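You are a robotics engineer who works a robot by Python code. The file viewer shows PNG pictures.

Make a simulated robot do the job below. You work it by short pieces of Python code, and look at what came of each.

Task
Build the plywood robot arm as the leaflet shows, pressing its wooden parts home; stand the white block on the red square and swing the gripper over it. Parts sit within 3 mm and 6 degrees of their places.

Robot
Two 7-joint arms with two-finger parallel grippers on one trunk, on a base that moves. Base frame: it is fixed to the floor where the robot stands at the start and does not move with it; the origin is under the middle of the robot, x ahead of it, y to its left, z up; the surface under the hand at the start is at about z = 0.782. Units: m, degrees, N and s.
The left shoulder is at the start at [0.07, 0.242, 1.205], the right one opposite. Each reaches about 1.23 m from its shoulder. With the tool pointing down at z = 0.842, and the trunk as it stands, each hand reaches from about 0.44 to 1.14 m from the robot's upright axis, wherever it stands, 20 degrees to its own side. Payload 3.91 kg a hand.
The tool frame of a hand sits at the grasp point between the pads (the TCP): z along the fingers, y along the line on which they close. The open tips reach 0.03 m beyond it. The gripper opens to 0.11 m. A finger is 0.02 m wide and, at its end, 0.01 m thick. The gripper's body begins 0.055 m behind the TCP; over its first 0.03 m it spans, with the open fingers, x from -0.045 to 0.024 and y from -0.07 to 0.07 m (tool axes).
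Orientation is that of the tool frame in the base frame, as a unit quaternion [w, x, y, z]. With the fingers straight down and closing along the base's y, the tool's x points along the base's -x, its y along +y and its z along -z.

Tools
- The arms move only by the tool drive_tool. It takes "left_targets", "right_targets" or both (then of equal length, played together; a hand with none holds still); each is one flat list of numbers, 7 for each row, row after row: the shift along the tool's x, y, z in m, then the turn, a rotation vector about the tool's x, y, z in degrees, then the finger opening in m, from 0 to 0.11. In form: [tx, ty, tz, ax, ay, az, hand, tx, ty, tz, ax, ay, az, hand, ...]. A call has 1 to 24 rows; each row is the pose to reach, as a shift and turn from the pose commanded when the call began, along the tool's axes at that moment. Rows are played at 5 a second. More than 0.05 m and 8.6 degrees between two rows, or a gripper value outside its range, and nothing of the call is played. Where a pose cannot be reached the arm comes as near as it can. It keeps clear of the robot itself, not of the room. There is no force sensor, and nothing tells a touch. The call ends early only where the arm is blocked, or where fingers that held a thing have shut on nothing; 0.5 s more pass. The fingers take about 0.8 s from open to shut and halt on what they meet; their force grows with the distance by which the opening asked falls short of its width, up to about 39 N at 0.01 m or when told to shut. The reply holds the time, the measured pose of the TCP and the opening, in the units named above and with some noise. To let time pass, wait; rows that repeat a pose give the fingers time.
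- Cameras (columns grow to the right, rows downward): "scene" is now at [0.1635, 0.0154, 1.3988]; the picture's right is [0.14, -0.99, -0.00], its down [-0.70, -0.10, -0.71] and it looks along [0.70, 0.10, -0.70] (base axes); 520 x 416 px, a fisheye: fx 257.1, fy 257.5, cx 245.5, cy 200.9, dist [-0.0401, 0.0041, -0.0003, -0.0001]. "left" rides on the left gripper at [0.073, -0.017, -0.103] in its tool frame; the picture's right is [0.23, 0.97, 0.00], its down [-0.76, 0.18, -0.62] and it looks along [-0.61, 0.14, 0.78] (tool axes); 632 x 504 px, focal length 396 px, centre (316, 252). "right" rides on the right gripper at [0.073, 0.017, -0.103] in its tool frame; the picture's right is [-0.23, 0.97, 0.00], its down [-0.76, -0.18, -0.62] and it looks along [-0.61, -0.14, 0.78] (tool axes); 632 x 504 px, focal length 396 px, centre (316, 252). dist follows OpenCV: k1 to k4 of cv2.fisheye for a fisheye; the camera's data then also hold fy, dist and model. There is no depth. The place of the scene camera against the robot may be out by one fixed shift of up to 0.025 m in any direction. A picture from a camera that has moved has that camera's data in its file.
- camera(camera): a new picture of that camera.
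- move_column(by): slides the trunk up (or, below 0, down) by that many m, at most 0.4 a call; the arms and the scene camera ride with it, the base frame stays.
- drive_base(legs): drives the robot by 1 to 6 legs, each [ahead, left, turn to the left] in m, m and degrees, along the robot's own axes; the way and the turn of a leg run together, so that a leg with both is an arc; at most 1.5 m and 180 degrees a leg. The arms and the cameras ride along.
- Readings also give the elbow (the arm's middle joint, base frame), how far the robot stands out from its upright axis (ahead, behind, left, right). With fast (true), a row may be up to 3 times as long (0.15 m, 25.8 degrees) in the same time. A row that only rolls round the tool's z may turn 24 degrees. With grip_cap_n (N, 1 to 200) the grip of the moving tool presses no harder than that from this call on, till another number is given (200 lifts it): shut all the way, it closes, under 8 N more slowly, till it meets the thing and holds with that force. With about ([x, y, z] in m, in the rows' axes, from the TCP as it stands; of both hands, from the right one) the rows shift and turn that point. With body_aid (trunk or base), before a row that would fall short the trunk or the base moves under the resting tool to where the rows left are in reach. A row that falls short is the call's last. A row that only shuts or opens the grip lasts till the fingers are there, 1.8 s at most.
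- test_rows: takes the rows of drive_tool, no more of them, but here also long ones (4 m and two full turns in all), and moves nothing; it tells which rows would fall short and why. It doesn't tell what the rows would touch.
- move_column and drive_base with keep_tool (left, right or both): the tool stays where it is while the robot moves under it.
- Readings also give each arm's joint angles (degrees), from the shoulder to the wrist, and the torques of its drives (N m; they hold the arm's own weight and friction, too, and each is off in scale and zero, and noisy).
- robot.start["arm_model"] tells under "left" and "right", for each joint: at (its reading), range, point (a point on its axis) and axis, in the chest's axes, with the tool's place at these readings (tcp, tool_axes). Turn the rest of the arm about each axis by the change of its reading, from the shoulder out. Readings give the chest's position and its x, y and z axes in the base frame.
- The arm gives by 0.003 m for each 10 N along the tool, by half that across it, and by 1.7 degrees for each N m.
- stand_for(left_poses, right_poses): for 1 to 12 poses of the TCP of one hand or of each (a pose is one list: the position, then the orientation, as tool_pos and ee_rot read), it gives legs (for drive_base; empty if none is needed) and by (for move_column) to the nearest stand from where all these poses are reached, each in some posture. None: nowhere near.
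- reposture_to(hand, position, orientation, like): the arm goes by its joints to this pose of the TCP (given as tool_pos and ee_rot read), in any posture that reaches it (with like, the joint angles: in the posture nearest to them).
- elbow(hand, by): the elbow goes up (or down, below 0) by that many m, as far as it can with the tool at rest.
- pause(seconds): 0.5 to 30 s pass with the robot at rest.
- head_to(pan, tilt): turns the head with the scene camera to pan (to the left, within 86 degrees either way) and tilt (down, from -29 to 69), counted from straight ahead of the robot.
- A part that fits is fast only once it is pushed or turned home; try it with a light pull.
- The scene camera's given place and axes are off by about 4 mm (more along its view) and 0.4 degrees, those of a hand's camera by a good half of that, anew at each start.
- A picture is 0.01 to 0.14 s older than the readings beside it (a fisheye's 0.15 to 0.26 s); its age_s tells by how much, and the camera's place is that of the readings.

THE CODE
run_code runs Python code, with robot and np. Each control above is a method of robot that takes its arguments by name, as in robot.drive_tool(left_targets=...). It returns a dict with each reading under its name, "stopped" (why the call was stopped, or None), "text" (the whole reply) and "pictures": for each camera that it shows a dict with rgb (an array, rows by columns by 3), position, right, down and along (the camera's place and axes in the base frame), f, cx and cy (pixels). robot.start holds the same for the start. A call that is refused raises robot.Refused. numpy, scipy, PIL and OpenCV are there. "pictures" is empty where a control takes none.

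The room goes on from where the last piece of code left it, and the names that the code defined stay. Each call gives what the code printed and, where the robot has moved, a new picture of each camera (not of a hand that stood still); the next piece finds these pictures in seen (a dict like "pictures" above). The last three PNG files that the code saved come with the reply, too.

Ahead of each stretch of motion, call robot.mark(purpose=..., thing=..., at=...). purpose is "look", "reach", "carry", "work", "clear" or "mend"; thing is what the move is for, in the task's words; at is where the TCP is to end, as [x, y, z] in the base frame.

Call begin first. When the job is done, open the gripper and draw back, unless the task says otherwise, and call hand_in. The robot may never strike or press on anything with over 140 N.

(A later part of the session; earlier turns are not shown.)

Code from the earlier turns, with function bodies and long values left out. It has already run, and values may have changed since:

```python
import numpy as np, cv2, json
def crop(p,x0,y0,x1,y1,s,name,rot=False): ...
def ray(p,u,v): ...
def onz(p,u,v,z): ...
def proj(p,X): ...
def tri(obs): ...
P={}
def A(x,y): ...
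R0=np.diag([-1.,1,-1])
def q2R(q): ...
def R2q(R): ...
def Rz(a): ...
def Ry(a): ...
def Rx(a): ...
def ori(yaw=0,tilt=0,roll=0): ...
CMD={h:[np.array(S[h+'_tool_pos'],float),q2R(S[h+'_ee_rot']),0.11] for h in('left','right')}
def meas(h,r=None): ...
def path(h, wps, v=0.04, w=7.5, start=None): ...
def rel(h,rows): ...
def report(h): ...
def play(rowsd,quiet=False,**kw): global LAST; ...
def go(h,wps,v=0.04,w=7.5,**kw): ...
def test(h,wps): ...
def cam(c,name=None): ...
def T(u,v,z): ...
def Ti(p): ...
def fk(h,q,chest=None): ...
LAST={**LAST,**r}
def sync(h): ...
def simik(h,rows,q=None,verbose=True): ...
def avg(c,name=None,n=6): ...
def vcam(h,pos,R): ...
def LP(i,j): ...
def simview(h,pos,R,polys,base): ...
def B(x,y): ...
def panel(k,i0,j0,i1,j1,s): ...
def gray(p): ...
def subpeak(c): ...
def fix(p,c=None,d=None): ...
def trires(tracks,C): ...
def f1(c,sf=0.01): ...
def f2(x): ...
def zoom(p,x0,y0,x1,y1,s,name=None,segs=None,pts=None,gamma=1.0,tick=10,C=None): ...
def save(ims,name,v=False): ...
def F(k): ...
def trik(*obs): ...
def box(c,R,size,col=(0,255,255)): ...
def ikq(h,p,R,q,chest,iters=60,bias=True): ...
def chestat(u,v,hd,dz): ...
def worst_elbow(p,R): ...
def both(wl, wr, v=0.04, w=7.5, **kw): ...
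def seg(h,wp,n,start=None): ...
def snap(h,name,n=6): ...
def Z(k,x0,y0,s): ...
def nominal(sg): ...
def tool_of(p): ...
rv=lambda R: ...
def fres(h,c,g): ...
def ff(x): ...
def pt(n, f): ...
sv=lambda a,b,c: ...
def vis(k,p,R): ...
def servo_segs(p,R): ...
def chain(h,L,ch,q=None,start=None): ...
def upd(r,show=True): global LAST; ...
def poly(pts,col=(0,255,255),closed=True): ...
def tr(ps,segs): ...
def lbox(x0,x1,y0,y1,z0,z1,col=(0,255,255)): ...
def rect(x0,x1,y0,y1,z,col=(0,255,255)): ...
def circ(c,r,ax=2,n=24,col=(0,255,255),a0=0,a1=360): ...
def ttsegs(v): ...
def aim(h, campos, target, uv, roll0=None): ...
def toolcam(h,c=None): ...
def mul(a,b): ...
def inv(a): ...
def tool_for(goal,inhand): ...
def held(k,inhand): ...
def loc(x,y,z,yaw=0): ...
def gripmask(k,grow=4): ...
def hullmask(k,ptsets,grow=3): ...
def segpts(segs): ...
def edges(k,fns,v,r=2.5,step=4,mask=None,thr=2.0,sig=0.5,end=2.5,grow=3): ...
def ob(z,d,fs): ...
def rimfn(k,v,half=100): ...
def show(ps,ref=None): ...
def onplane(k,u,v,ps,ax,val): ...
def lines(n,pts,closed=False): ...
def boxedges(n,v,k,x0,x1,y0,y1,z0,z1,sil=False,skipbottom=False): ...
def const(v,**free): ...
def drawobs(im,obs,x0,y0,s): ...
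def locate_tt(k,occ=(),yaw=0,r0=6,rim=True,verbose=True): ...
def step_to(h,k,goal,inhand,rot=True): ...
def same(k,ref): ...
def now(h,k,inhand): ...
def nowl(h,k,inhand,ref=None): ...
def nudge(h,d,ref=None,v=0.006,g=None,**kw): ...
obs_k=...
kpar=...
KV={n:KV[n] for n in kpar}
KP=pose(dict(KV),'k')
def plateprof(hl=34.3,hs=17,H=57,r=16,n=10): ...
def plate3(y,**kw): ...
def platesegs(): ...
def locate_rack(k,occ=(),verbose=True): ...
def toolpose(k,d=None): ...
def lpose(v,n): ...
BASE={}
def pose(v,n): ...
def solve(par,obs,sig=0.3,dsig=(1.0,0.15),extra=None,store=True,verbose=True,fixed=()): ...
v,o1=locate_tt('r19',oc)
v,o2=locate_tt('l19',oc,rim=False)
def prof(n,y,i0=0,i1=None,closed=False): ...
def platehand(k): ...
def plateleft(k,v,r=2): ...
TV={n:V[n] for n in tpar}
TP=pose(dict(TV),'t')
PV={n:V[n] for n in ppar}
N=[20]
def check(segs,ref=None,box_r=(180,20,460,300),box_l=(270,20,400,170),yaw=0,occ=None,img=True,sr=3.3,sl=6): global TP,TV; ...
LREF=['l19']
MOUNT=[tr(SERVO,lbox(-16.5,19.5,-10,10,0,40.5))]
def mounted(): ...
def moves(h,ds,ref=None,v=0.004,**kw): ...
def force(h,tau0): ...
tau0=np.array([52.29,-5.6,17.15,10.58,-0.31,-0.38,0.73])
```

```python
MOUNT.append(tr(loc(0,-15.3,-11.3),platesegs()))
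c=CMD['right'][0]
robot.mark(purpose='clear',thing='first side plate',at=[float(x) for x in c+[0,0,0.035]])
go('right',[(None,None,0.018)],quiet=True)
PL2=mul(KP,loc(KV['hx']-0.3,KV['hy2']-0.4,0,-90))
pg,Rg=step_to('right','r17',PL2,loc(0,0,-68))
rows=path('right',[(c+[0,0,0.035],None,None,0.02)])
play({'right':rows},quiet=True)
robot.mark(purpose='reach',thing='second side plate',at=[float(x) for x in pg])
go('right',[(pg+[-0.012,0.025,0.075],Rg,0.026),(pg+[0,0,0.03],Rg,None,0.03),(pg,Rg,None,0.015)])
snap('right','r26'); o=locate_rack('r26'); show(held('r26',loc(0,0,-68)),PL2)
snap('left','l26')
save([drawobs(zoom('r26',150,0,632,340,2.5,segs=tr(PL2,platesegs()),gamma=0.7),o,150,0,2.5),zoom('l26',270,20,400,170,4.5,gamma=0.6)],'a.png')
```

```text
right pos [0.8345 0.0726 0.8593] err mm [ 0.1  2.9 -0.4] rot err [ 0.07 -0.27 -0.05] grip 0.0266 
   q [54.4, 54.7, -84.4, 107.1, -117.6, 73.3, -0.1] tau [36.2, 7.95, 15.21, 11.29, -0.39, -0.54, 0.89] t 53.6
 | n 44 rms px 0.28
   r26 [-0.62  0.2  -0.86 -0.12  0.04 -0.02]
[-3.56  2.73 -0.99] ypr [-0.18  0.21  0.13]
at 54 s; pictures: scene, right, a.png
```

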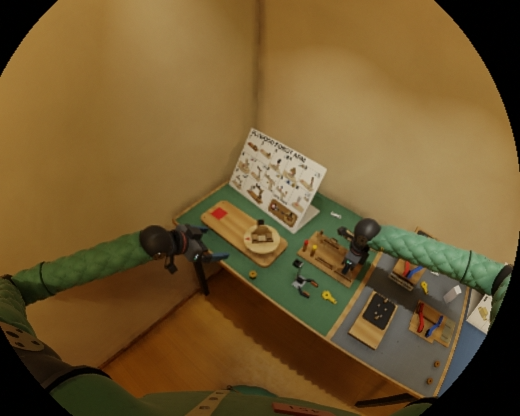

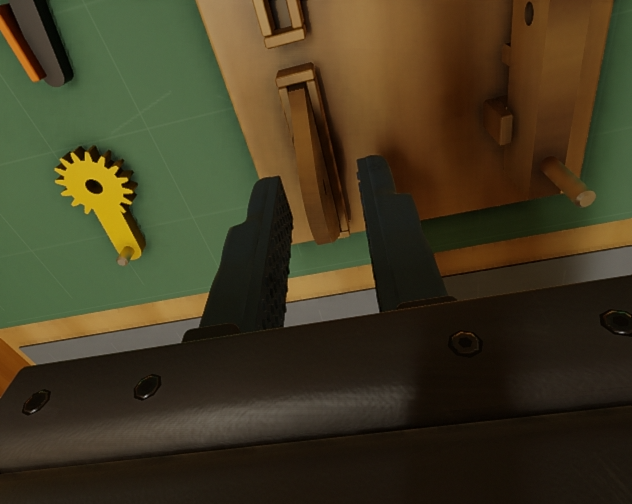

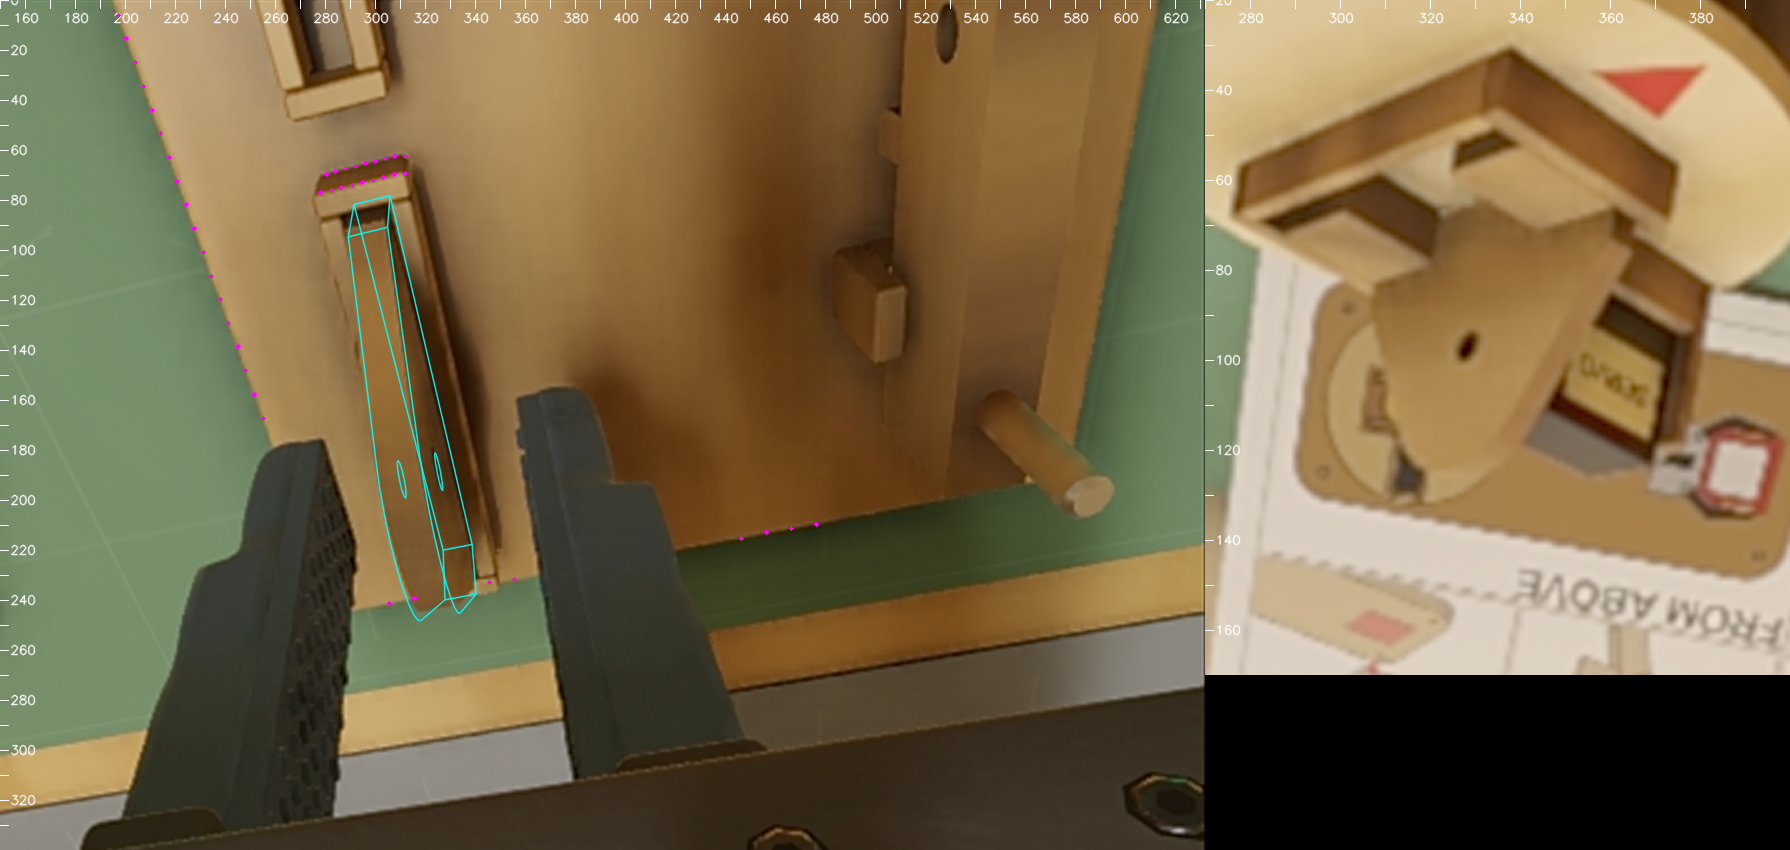

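```python
c=CMD['right'][0]+PL2[1]@np.array([3.2,-2.4,0])/1000
go('right',[(c,None,0.02),(None,None,0.0)])
snap('right','r27'); o=locate_rack('r27',[segpts(tr(PL2,platesegs()))])
tp,tR=toolpose('r27'); IH=mul(inv((tp,tR@R0)),PL2); show(IH,loc(0,0,0))
IH=(IH[0]*[1,0,1],Ry(0.0))
goal=mul(TP,loc(0,15.3,8,180.4)); p_,R_=tool_for(goal,IH)
robot.mark(purpose='carry',thing='second side plate',at=[float(x) for x in p_-[0,0,0.019]])
p_=p_+TP[1]@np.array([-1,-2,0])/1000
go('right',[(c+[0,0,0.015],None,None,0.008),(c+[0,0,0.06],None,None,0.025),(c+[-0.02,0.04,0.095],ori(-69),None),(p_+[0.015,-0.03,0.035],R_,None),(p_+[0,0,0.02],R_,None,0.02),(p_,R_,None,0.01)])
N[0]=27
def check(segs,ref=None,box_r=(180,20,460,300),box_l=(270,20,400,170),yaw=0.5,occ=None,img=True,sr=3.3,sl=6,left=True):
    global TV,TP,o1,o2
    N[0]+=1; kr,kl='r%d'%N[0],'l%d'%N[0]
    snap('right',kr,4);snap('left',kl,4)
    for n in('position','right','down','along','delta'): P[kl][n]=P[LREF[0]].get(n)
    oc=mounted()+([segpts(tr(held(kr,IH),segs))] if occ is None else [segpts(tr(held(kr,IH),s_)) for s_ in occ])
    v,o1=locate_tt(kr,oc,verbose=False,yaw=yaw); TV['tyaw']=v['tyaw']; TP=pose(dict(TV),'t')
    v,o2=locate_tt(kl,oc,rim=False,verbose=False,r0=2.6) if left else (0,[])
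    print(kr,len(o1),np.round(P[kr]['delta'],2),'tyaw %.2f'%TV['tyaw'],kl,len(o2),np.round(P[kl]['delta'],2)); rf=mul(TP,ref) if ref else TP; show(held(kr,IH),rf)
    sg=tr(TP,ttsegs(TV))+tr(held(kr,IH),segs)
    if img: save([drawobs(zoom(kr,*box_r,sr,segs=sg,gamma=0.7),o1,*box_r[:2],sr),zoom(kl,*box_l,sl,segs=sg,gamma=0.6)],'b.png')
    return kr,mul(inv(rf),held(kr,IH))[0]*1000
k,e=check(platesegs(),box_r=(220,10,500,290))
```

```text
right pos [0.8329 0.0675 0.8599] err mm [-0.   1.5  0.2] rot err [-0.02 -0.2  -0.05] grip 0.0049 
   q [54.2, 55.2, -84.4, 107.6, -117.6, 73.1, 0.0] tau [35.66, 7.96, 14.95, 11.21, -0.44, -0.2, 0.65] t 54.4
 | n 47 rms px 0.26
   r27 [-1.69  0.17 -1.08 -0.13  0.02 -0.08]
[ -0.69   0.37 -67.49] ypr [ 0.23 -0.31 -0.03]
right pos [0.6442 0.3507 0.9255] err mm [-1.4  0.8  3.1] rot err [-0.06 -0.22  0.  ] grip 0.0049 
   q [65.9, 23.1, -88.4, 91.8, -113.1, 82.9, -31.2] tau [50.41, -5.86, 17.73, 10.62, -0.32, -0.45, 0.62] t 58.8
r28 103 [ 0.23  1.04  0.75 -0.13  0.05 -0.03] tyaw 151.90 l28 62 [-1.14 -0.26  1.43  0.15  0.11  0.02]
[ 1.97 14.15  9.91] ypr [179.68  -0.35  -0.23]
at 59 s; pictures: scene, right, b.png
```

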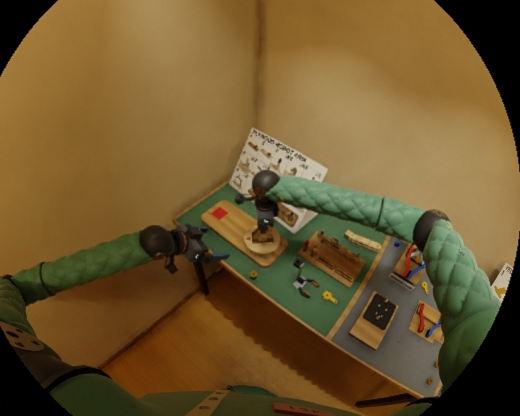

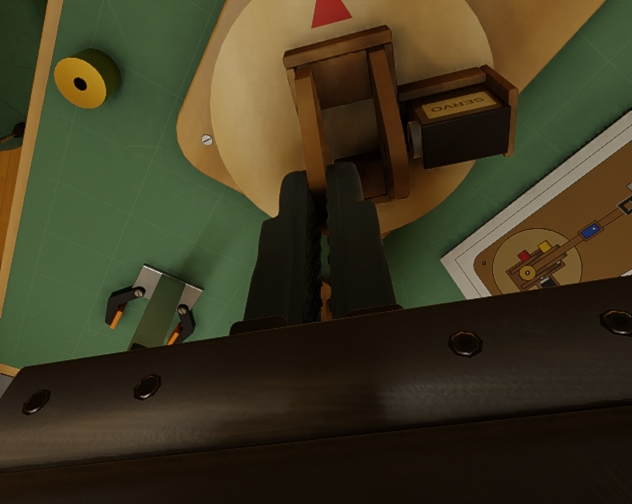

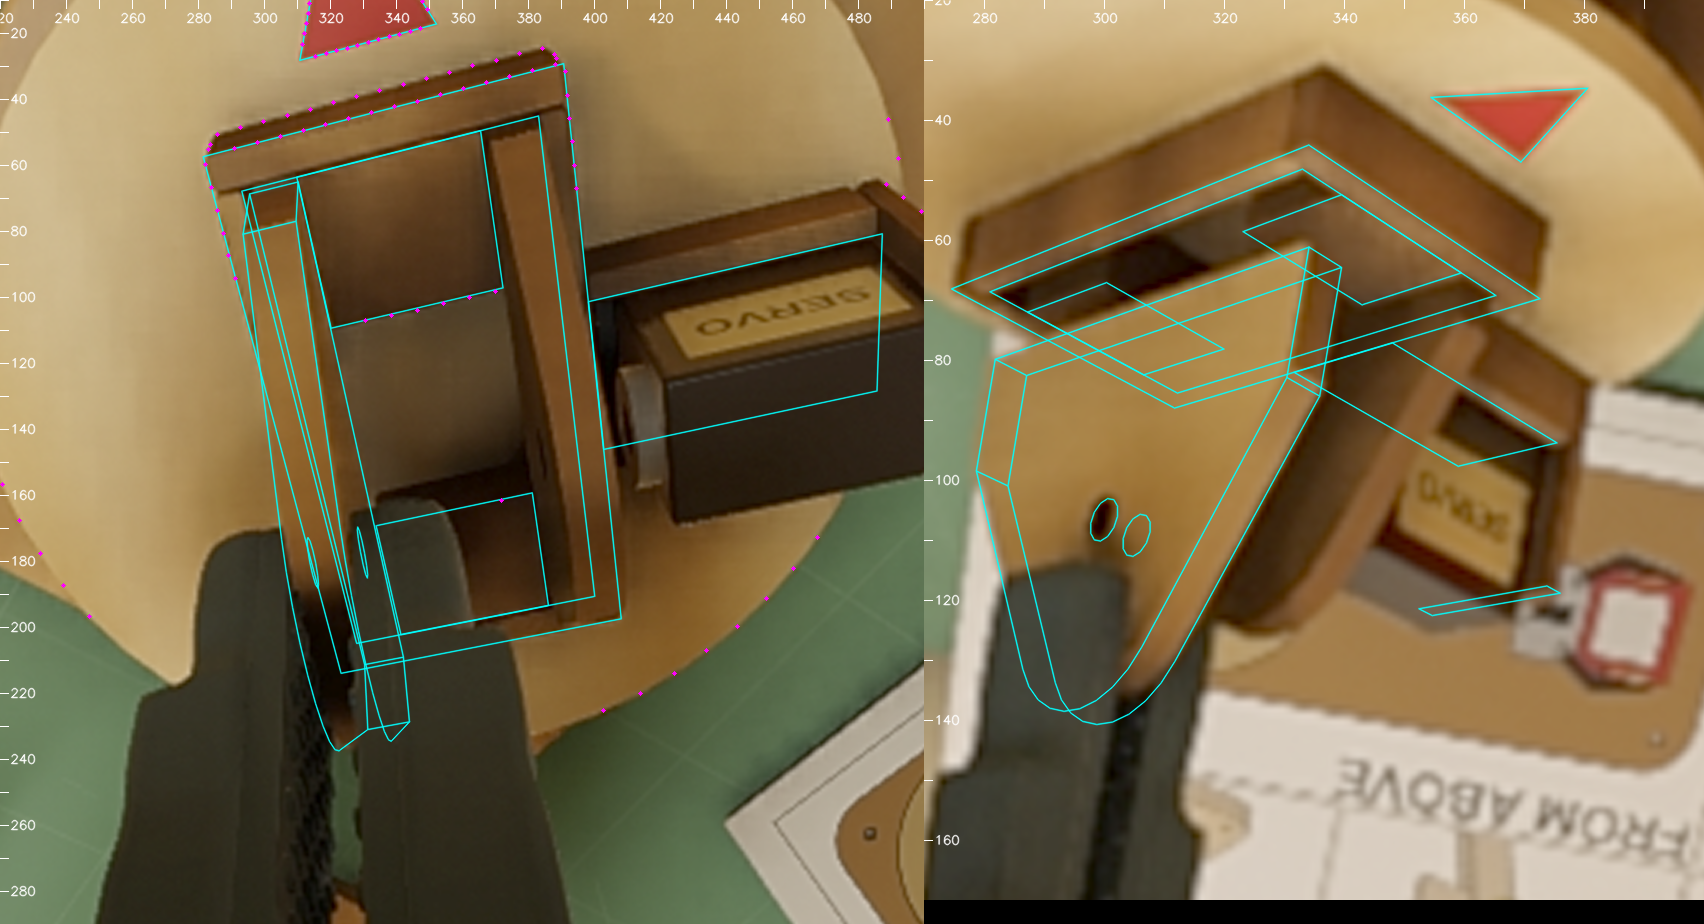

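```python
def platesegs():
    kw=dict(hl=34.3,hs=15.7,H=57,r=16.4); a,b=plate3(3,**kw),plate3(-3,**kw)
    return poly(a)+poly(b)+poly(circ((0,3,30),3,1,12))+poly(circ((0,-3,30),3,1,12))+[(a[i],b[i]) for i in(0,1,-1,-2)]
HOLD={'p':k}
PV.update(px=IH[0][0]*1000,py=0.25,pz=IH[0][2]*1000,pry=-0.2,pyaw=0,prx=0)
op=edges(k,platehand(k),dict(PV),r=2,step=3,thr=4,sig=0.3)+plateleft('l28',PV)
V=solve({**const(TV),**const(PV,px=0.7,py=0.2,pz=1,pry=0.4,pyaw=0.15,prx=0.15)},o1+o2+op)
PV={n:V[n] for n in PV}; IH=lpose(PV,'p'); show(held(k,IH))
p_,R_=step_to('right',k,mul(TP,loc(0.4,15.4,2,180)),IH)
go('right',[(p_,R_,None)],v=0.004)
k,e=check(platesegs(),box_r=(220,10,500,290))
```

```text
px=-0.71±0.20, py=0.02±0.05, pz=-67.90±0.31, pyaw=0.06±0.10, prx=-0.12±0.06, pry=1.41±0.52 | n 259 rms px 0.35
  large: 1 [(167, 'r28', 301.1, 64.0, [-2.2])]
   l28 [-0.45  0.03  0.81  0.15  0.08  0.01]
   r28 [ 0.18  0.97  0.73 -0.11  0.04 -0.03]
[ 1.99 14.14  9.48] ypr [179.73   1.06  -0.32]
right pos [0.6427 0.3492 0.9167] err mm [-2.4  0.9  1.7] rot err [ 0.15 -0.08  0.08] grip 0.0049 
   q [65.7, 22.8, -89.1, 91.6, -114.2, 82.7, -31.1] tau [50.11, -5.14, 16.58, 9.91, -0.42, -0.33, 0.6] t 59.6
r29 107 [ 0.39  0.35  1.63 -0.17 -0.03  0.02] tyaw 151.75 l29 38 [-1.11 -0.37  1.5   0.35  0.16 -0.07]
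[ 0.86 15.51  1.1 ] ypr [-179.73    0.21    0.29]
at 60 s; pictures: scene, right, b.png
```

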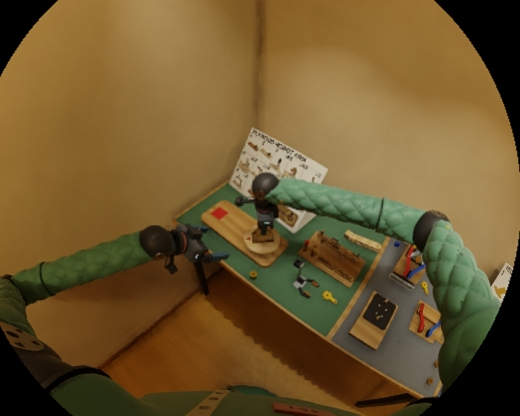

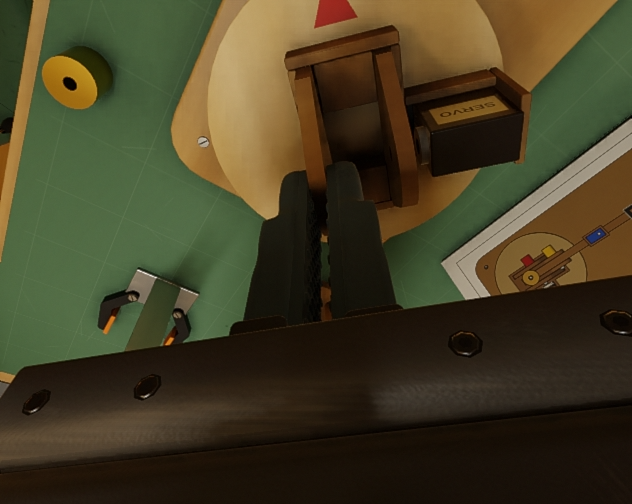

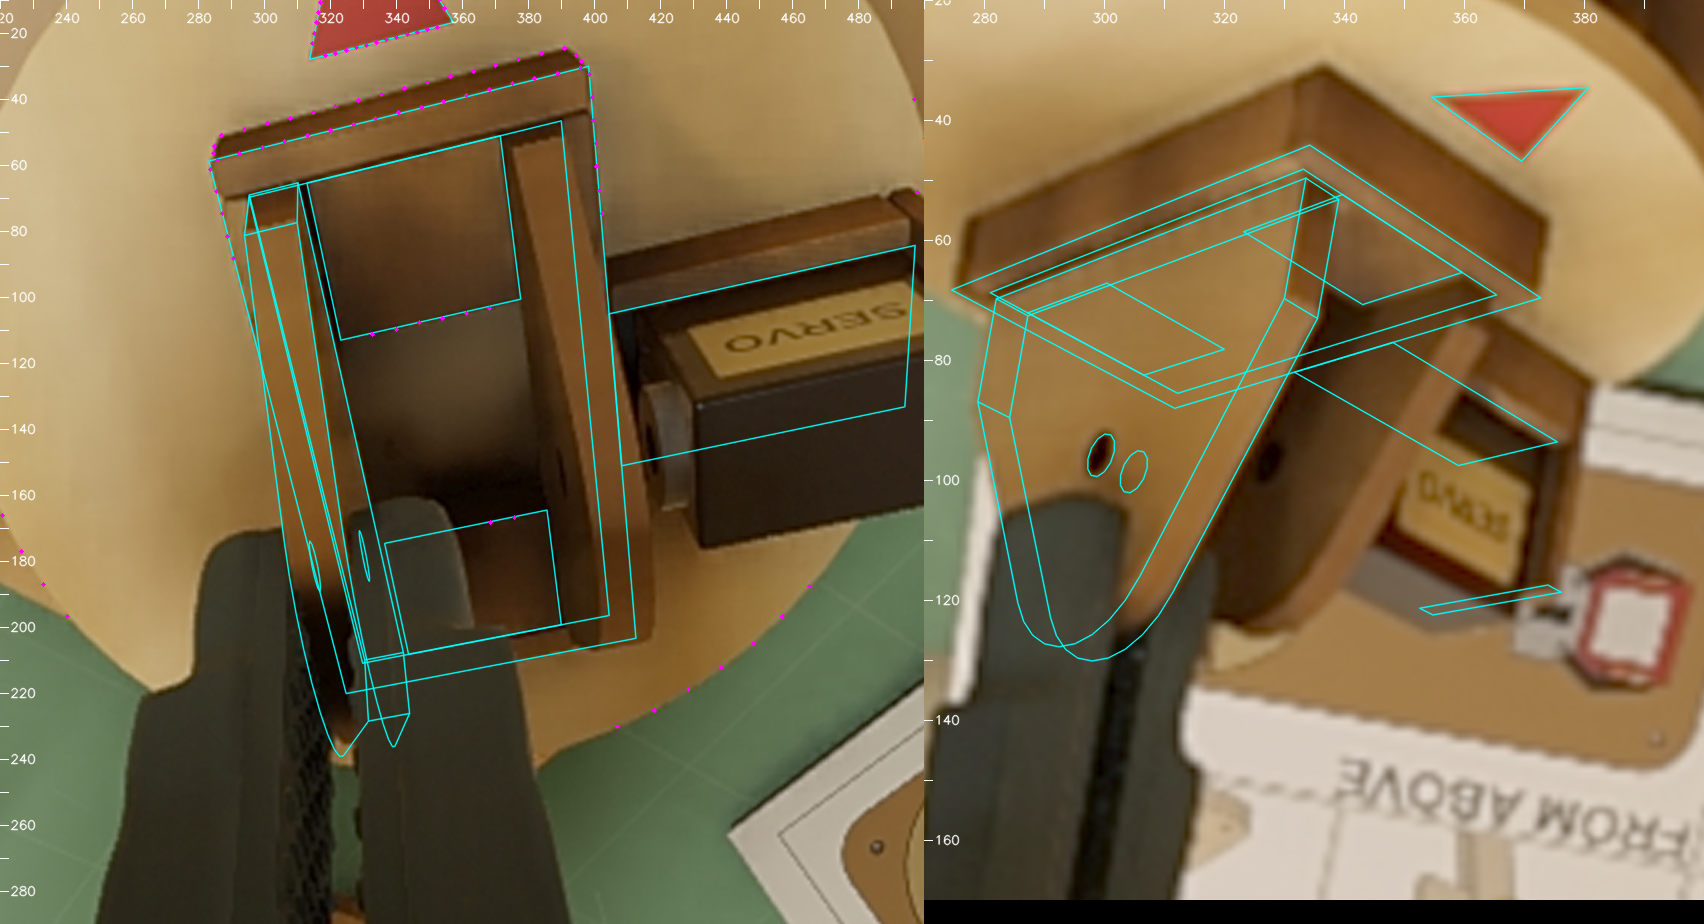

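```python
tau0=np.array(LAST['right_joint torques'])
moves('right',[(-1.0,-0.1,-0.3),(-1.0,-0.15,-7)],v=0.003); force('right',tau0)
k,e=check(platesegs(),box_r=(220,10,500,290))
```

```text
right pos [0.6423 0.349  0.9085] err mm [-3.8  1.1  0.5] rot err [0.18 0.03 0.19] grip 0.0049 
   q [65.3, 22.9, -89.2, 91.3, -114.5, 82.0, -31.4] tau [49.09, -3.73, 16.0, 10.37, -0.29, 0.11, 0.67] t 60.9
force by hand (turntable axes) [-1.6  1.9  0.1]
r30 106 [ 0.49  0.68  0.9  -0.16  0.02 -0.02] tyaw 152.06 l30 39 [-1.14 -0.17  1.08  0.28  0.15 -0.03]
[-0.04 15.67 -6.45] ypr [179.93   0.39   0.27]
at 61 s; pictures: scene, right, b.png
```

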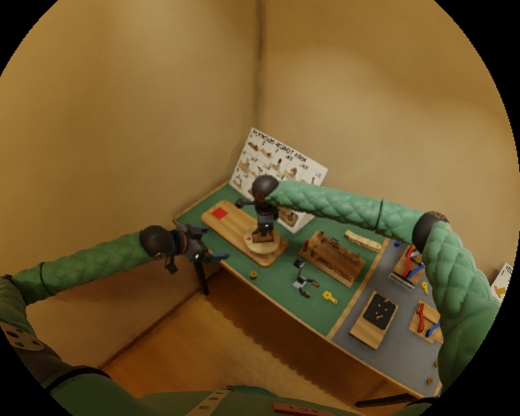

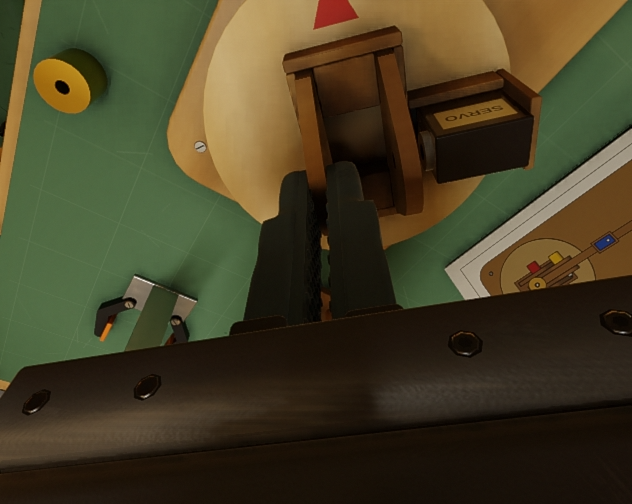

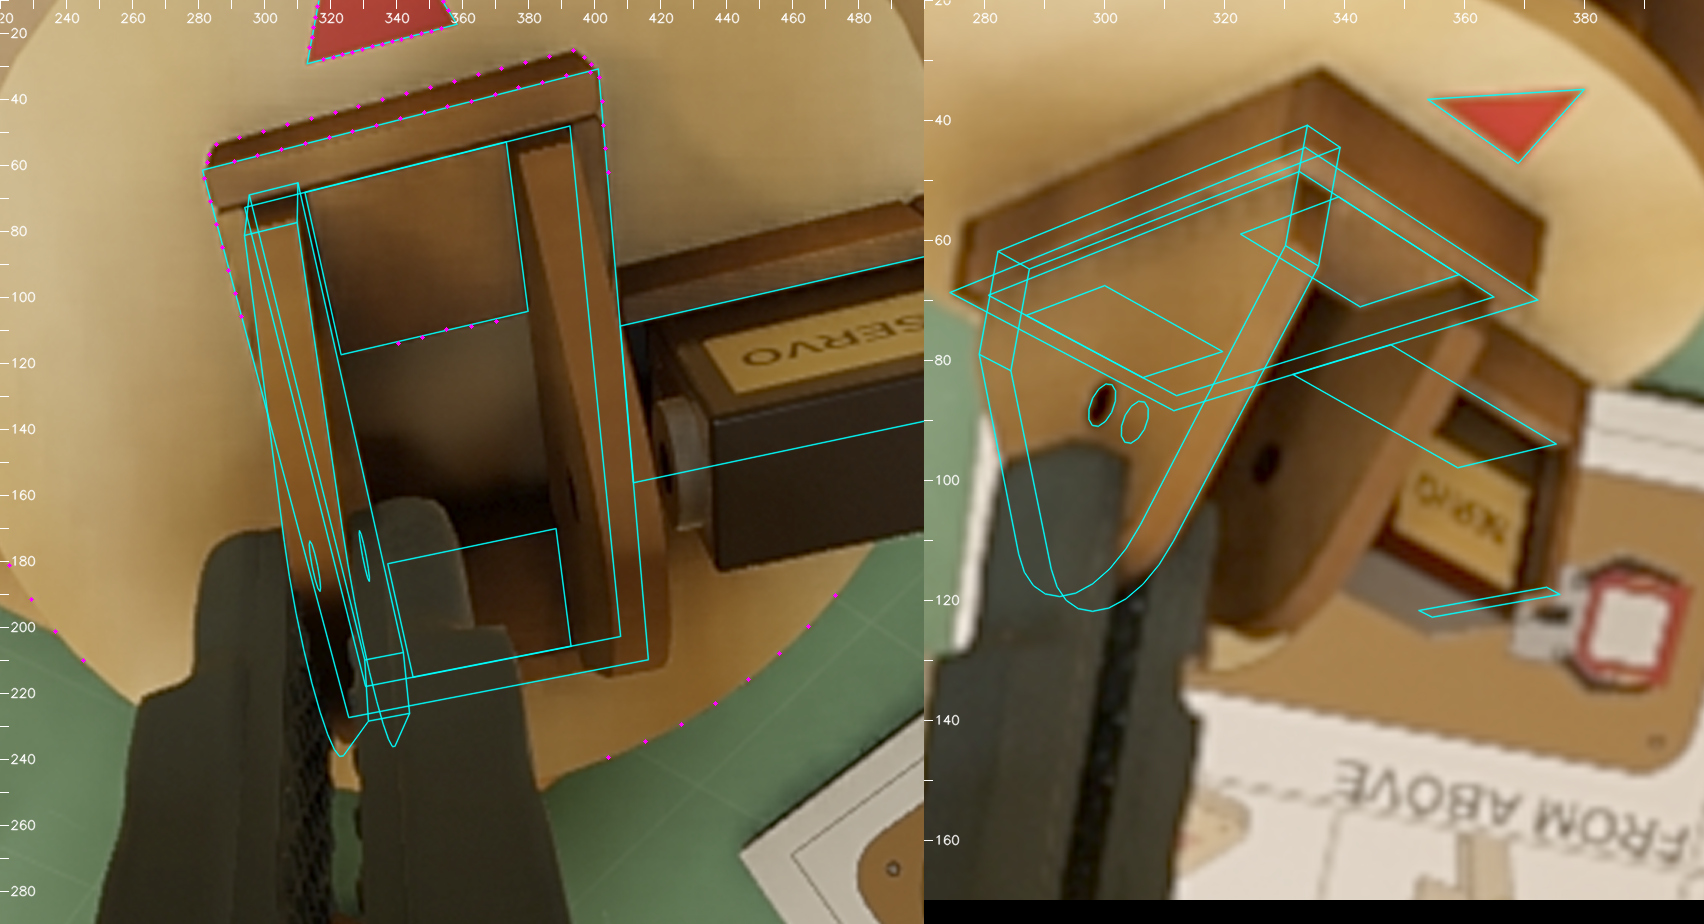

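```python
robot.mark(purpose='work',thing='press the second side plate home',at=[float(x) for x in mul(TP,loc(0,15.3,56.5))[0]])
moves('right',[(0,-0.4,-11.5)],v=0.003); force('right',tau0)
k,e=check(platesegs(),img=False,left=False)
if e[2]<-10.5:
    moves('right',[(0,0,10)],v=0.004); force('right',tau0)
    k,e=check(platesegs(),box_r=(220,10,500,290))
```

```text
right pos [0.6446 0.3494 0.9034] err mm [-1.7  1.1  6.9] rot err [ 0.52  0.42 -0.03] grip 0.0049 
   q [64.8, 22.8, -89.2, 90.7, -114.5, 81.3, -31.9] tau [42.3, -1.61, 10.0, 8.02, -0.24, 0.41, 0.67] t 61.9
force by hand (turntable axes) [ -2.9   2.8 -10.5]
r31 118 [ 0.32  1.19  2.04 -0.13  0.02  0.01] tyaw 152.06 l31 0 [-0.23 -0.04  1.13  0.28  0.18 -0.04]
[  0.11  15.12 -11.12] ypr [179.8    1.02   0.23]
right pos [0.6447 0.3495 0.9034] err mm [-1.6  1.2 -3.1] rot err [0.18 0.51 0.08] grip 0.0049 
   q [65.0, 22.9, -89.2, 90.9, -114.3, 81.5, -31.7] tau [55.6, -1.83, 18.78, 10.77, -0.83, 0.66, 0.73] t 62.7
force by hand (turntable axes) [-5.2  1.4  7.6]
r32 116 [ 0.39  1.22  1.03 -0.12 -0.01  0.  ] tyaw 152.17 l32 29 [-0.58  0.39  0.76  0.1   0.08  0.02]
[  0.06  15.22 -11.05] ypr [179.78   0.93  -0.01]
at 63 s; pictures: scene, right, b.png
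```

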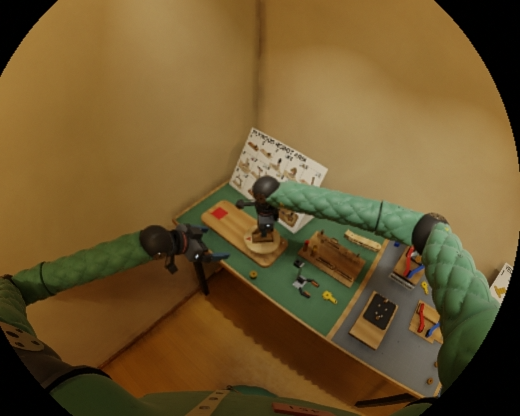

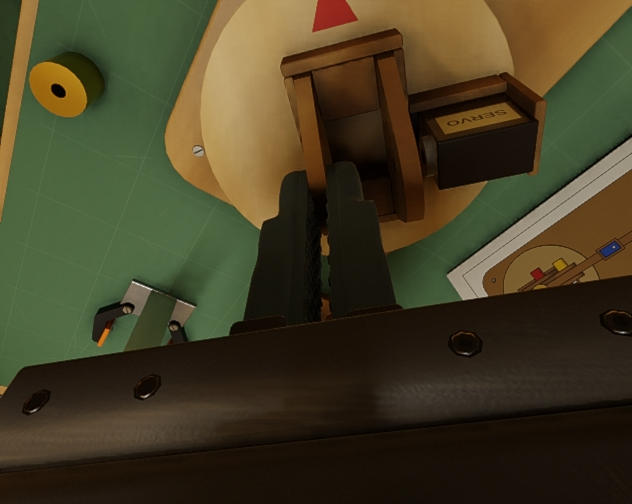

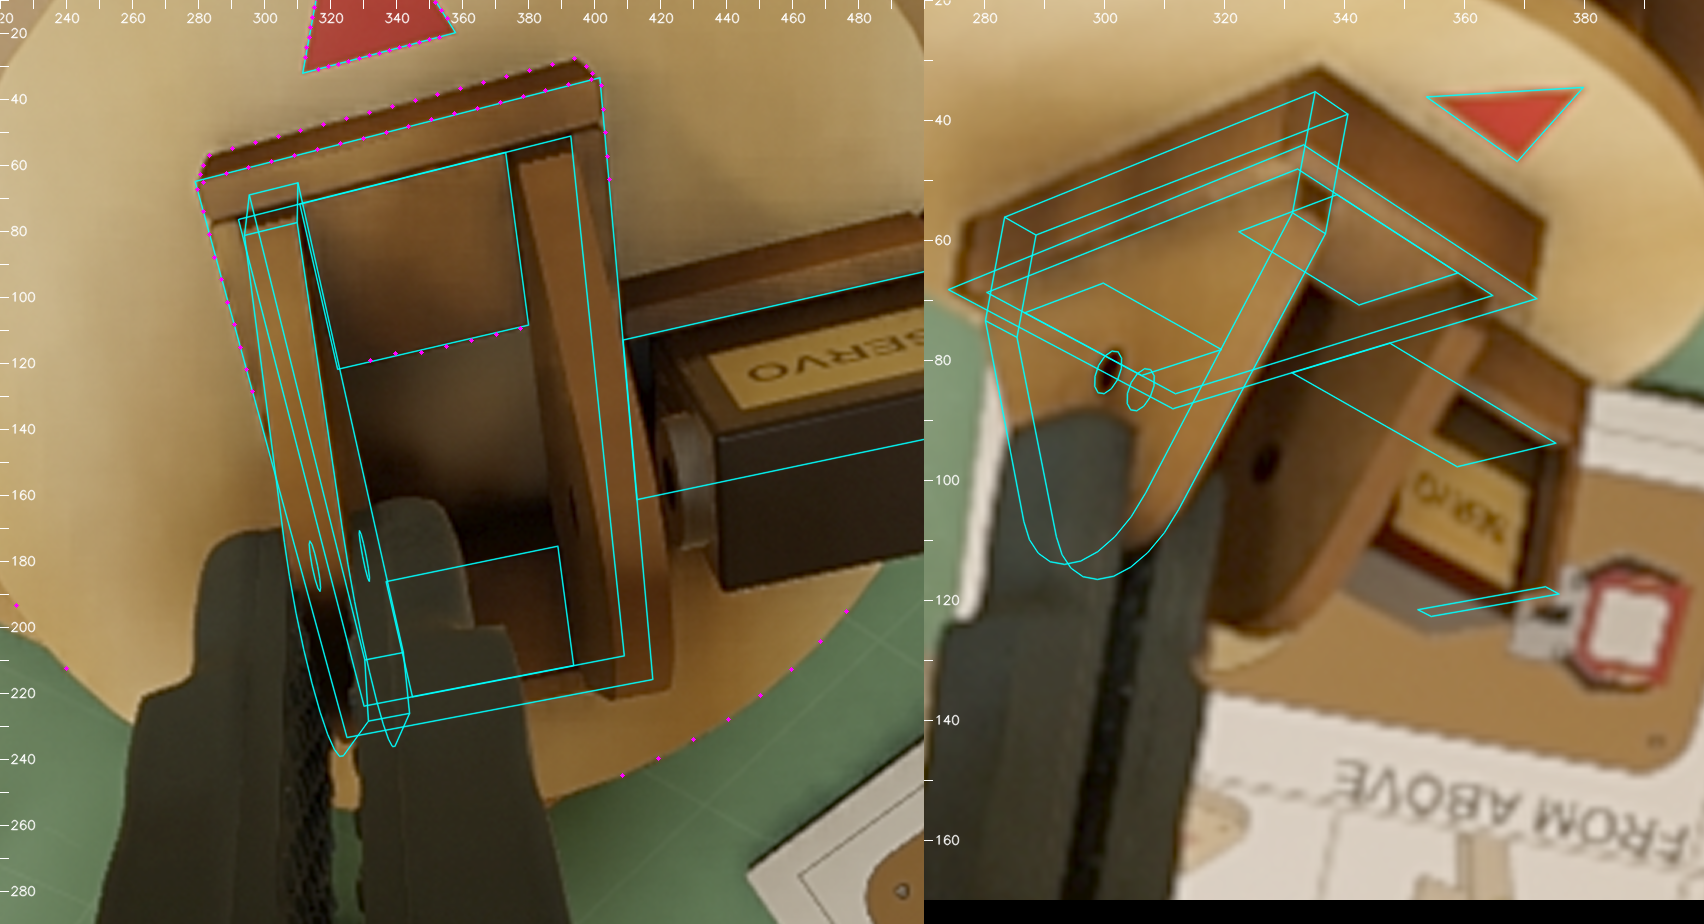

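```python
MOUNT.append(tr(loc(0,15.3,-11.3),platesegs()))
def armprof(y,aw_=14.5,azb=36,ahx=33,ahz=160,ar=15,n=12):
    th=np.arctan2(ahx,ahz-azb); d=np.array([np.sin(th),np.cos(th)]); nn=np.array([np.cos(th),-np.sin(th)]); c=np.array([ahx,ahz])
    def bend(s_):
        q=c+s_*ar*nn; t=(s_*aw_-q[0])/d[0]; return q+t*d
    t=np.linspace(0,np.pi,n); arc=c+ar*(np.cos(t)[:,None]*nn+np.sin(t)[:,None]*d)
    q=np.array([(aw_,0),bend(1),*arc,bend(-1),(-aw_,0)]); return np.c_[q[:,0],np.full(len(q),y),q[:,1]]
def ap(y,sl): return pt('a',f'armprof({y},aw_,azb,ahx,ahz,ar)[{sl}]')
zd=Rz(-74)[:,0]; BASE['a']=np.array([np.cross([0,0,1],zd),[0,0,1],zd]).T
HOLD={}
a=Z('r8',440,0,4);b=Z('r9',0,0,2.5);c=Z('l2',0,90,8)
af=dict(c1=pt('a','(-aw_,at_,0)'),c2=pt('a','(aw_,at_,0)'),c1b=pt('a','(-aw_,-at_,0)'),h1=pt('a','(0,at_,ah1)'),h2=pt('a','(ahx,at_,ahz)'),ib=ap('at_','1'))
top=ap('at_',':');bot=ap('-at_',':')
obs_a=ob(a,dict(c1=(660,5),c2=(757,110),h1=(559,212),h2=(196,762)),af)+ob(b,dict(c1=(1403,112),c2=(1501,135),c1b=(1365,99),h1=(1391,236),h2=(1298,583)),af)+ob(c,dict(h1=(468,455),c1=(770,408),c1b=(855,322)),af)
obs_a+=[(*a(*xy),top) for xy in[(596,267),(330,430),(150,710),(480,445),(300,720),(122,770),(140,812),(180,825),(230,810)]]+[(*a(*xy),bot) for xy in[(578,0),(427,175),(300,375),(110,690)]]
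obs_a+=[(*b(*xy),top) for xy in[(1432,256),(1334,252),(1295,410),(1258,560),(1390,418),(1350,570),(1252,598),(1285,620),(1325,607)]]+[(*b(*xy),bot) for xy in[(1304,230),(1270,385),(1238,530)]]+[(*c(200,575),top),(*c(150,297),top)]
apar=dict(ax=(1010,50),ay=(230,50),az=(793,3),ayaw=(0,0),ary=(0,10),aw_=(14.5,2),azb=(36,10),ahx=(33,10),ahz=(160,20),ar=(15,3),at_=(11,2),ah1=(30,0.3))
V=solve({**apar,**kpar},obs_a+obs_k)
AV={n:V[n] for n in apar}
oe=edges('r8',[top],dict(AV),r=1.5,step=6,thr=10)+edges('r9',[top],dict(AV),r=1.5,step=6,thr=10)+edges('l2',[top],dict(AV),r=1.5,step=6,thr=10)
V=solve({**apar,**kpar},obs_a+obs_k+oe); AV={n:V[n] for n in apar}
AP=pose(dict(AV),'a'); print(Ti(AP[0]),Ti(mul(AP,loc(AV['ahx'],0,AV['ahz']))[0]))
c8=F('r8')
print('back edge',[Ti(onz(c8,*a(*xy)[1:],0.782)) for xy in[(765,730),(470,970),(250,1165)]],'blue',Ti(onz(c8,*a(212,1100)[1:],0.805)))
print('spacer',onplane(*a(292,445),AP,1,-7),onplane(*a(335,400),AP,1,7),onplane(*b(1283,392),AP,1,-7),onplane(*a(527,122),AP,1,7))
c3=F('r3'); print('display',trik(('r3',476,289),('s3',293,133)),Ti(trik(('r3',452,193),('s3',290.5,188))[0]))
snap('scene','s5',8); zoom('s5',290,190,470,340,7,'a.png',gamma=0.8); zoom('s3',265,120,400,215,8,'b.png'); zoom('s0',260,100,380,180,8,'c.png');
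```

```text
ax=986.50±1.39, ay=211.76±0.69, az=793.81±1.98, ary=-3.73±0.25, aw_=14.78±0.15, azb=36.24±1.09, ahx=33.62±0.65, ahz=150.42±0.97, ar=16.19±0.18, at_=10.83±0.18, ah1=30.16±0.20, kx=746.20±0.70, ky=254.40±0.64, kz=790.22±1.13, kyaw=16.20±0.11, kw=246.87±0.83, kd=148.17±0.62, hx=29.84±0.24, hw=7.45±0.08, hy1=-111.98±0.41, hy2=-201.49±0.64, hl=39.27±0.15, hh=10.63±0.29, rx_=29.07±0.29, ry_=-14.11±0.27, rz_=58.57±0.49, yx=29.61±0.30, yy=-51.36±0.37, yz=58.73±0.46 | n 70 rms px 0.53
  large: 4 [(25, 'r9', 572.8, 102.4, [1.8]), (35, 'r9', 508.0, 154.0, [1.4]), (38, 'l2', 18.8, 127.1, [1.4]), (60, 'l15', 210.8, 23.0, [-0.5, 1.3])]
   l15 [ 0.07  0.07  0.05  0.1  -0.    0.04]
   l2 [-0.36  0.03 -0.42  0.09  0.08 -0.08]
   r14 [-1.22  0.85  1.07  0.02  0.09  0.26]
   r15 [ 0.25 -0.69 -0.18  0.02 -0.   -0.13]
   r8 [-0.04  0.23 -0.23  0.04  0.03  0.06]
   r9 [ 1.36 -0.47 -0.19  0.08  0.05 -0.11]
ax=986.19±1.40, ay=211.87±0.70, az=794.08±2.00, ary=-3.78±0.22, aw_=14.75±0.11, azb=36.34±0.58, ahx=33.76±0.54, ahz=150.48±0.97, ar=15.99±0.12, at_=10.85±0.14, ah1=30.13±0.20, kx=746.24±0.70, ky=254.42±0.65, kz=790.14±1.13, kyaw=16.22±0.10, kw=246.88±0.83, kd=148.16±0.62, hx=29.83±0.25, hw=7.45±0.08, hy1=-112.00±0.42, hy2=-201.52±0.65, hl=39.28±0.15, hh=10.62±0.29, rx_=29.07±0.29, ry_=-14.11±0.27, rz_=58.59±0.49, yx=29.61±0.30, yy=-51.37±0.37, yz=58.74±0.46 | n 221 rms px 0.54
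  large: 6 [(14, 'r8', 477.5, 177.5, [-1.5]), (25, 'r9', 572.8, 102.4, [1.4]), (30, 'r9', 540.0, 228.0, [-1.5]), (197, 'r9', 531.0, 107.9, [1.4]), (35, 'r9', 508.0, 154.0, [1.4]), (60, 'l15', 210.8, 23.0, [-0.5, 1.3])]
   l15 [ 0.09  0.05  0.02  0.1  -0.    0.04]
   l2 [-0.5   0.11 -0.3   0.11  0.08 -0.12]
   r14 [-1.18  0.89  1.04  0.03  0.08  0.27]
   r15 [ 0.31 -0.69 -0.23  0.03 -0.   -0.12]
   r8 [-0.09  0.19 -0.27  0.1   0.06  0.03]
   r9 [ 1.57 -0.52 -0.21  0.09  0.08 -0.08]
[ 1.006  -0.0734  0.7941] [ 1.029  -0.2259  0.7941]
back edge [array([ 1.1618, -0.156 ,  0.782 ]), array([ 1.1584, -0.243 ,  0.782 ]), array([ 1.1602, -0.3276,  0.782 ])] blue [ 1.1089 -0.302   0.805 ]
spacer [ 3.4465 -7.     87.3756] [-4.8849  7.     76.1239] [ 2.7432 -7.     86.9309] [-16.129    7.      23.3451]
display (array([ 1.0063, -0.0577,  0.998 ]), [[22.9, 15.6], [4.2, 5.6]]) [ 0.9541 -0.3323  0.7969]
at 63 s; pictures: a.png, b.png, c.png
```

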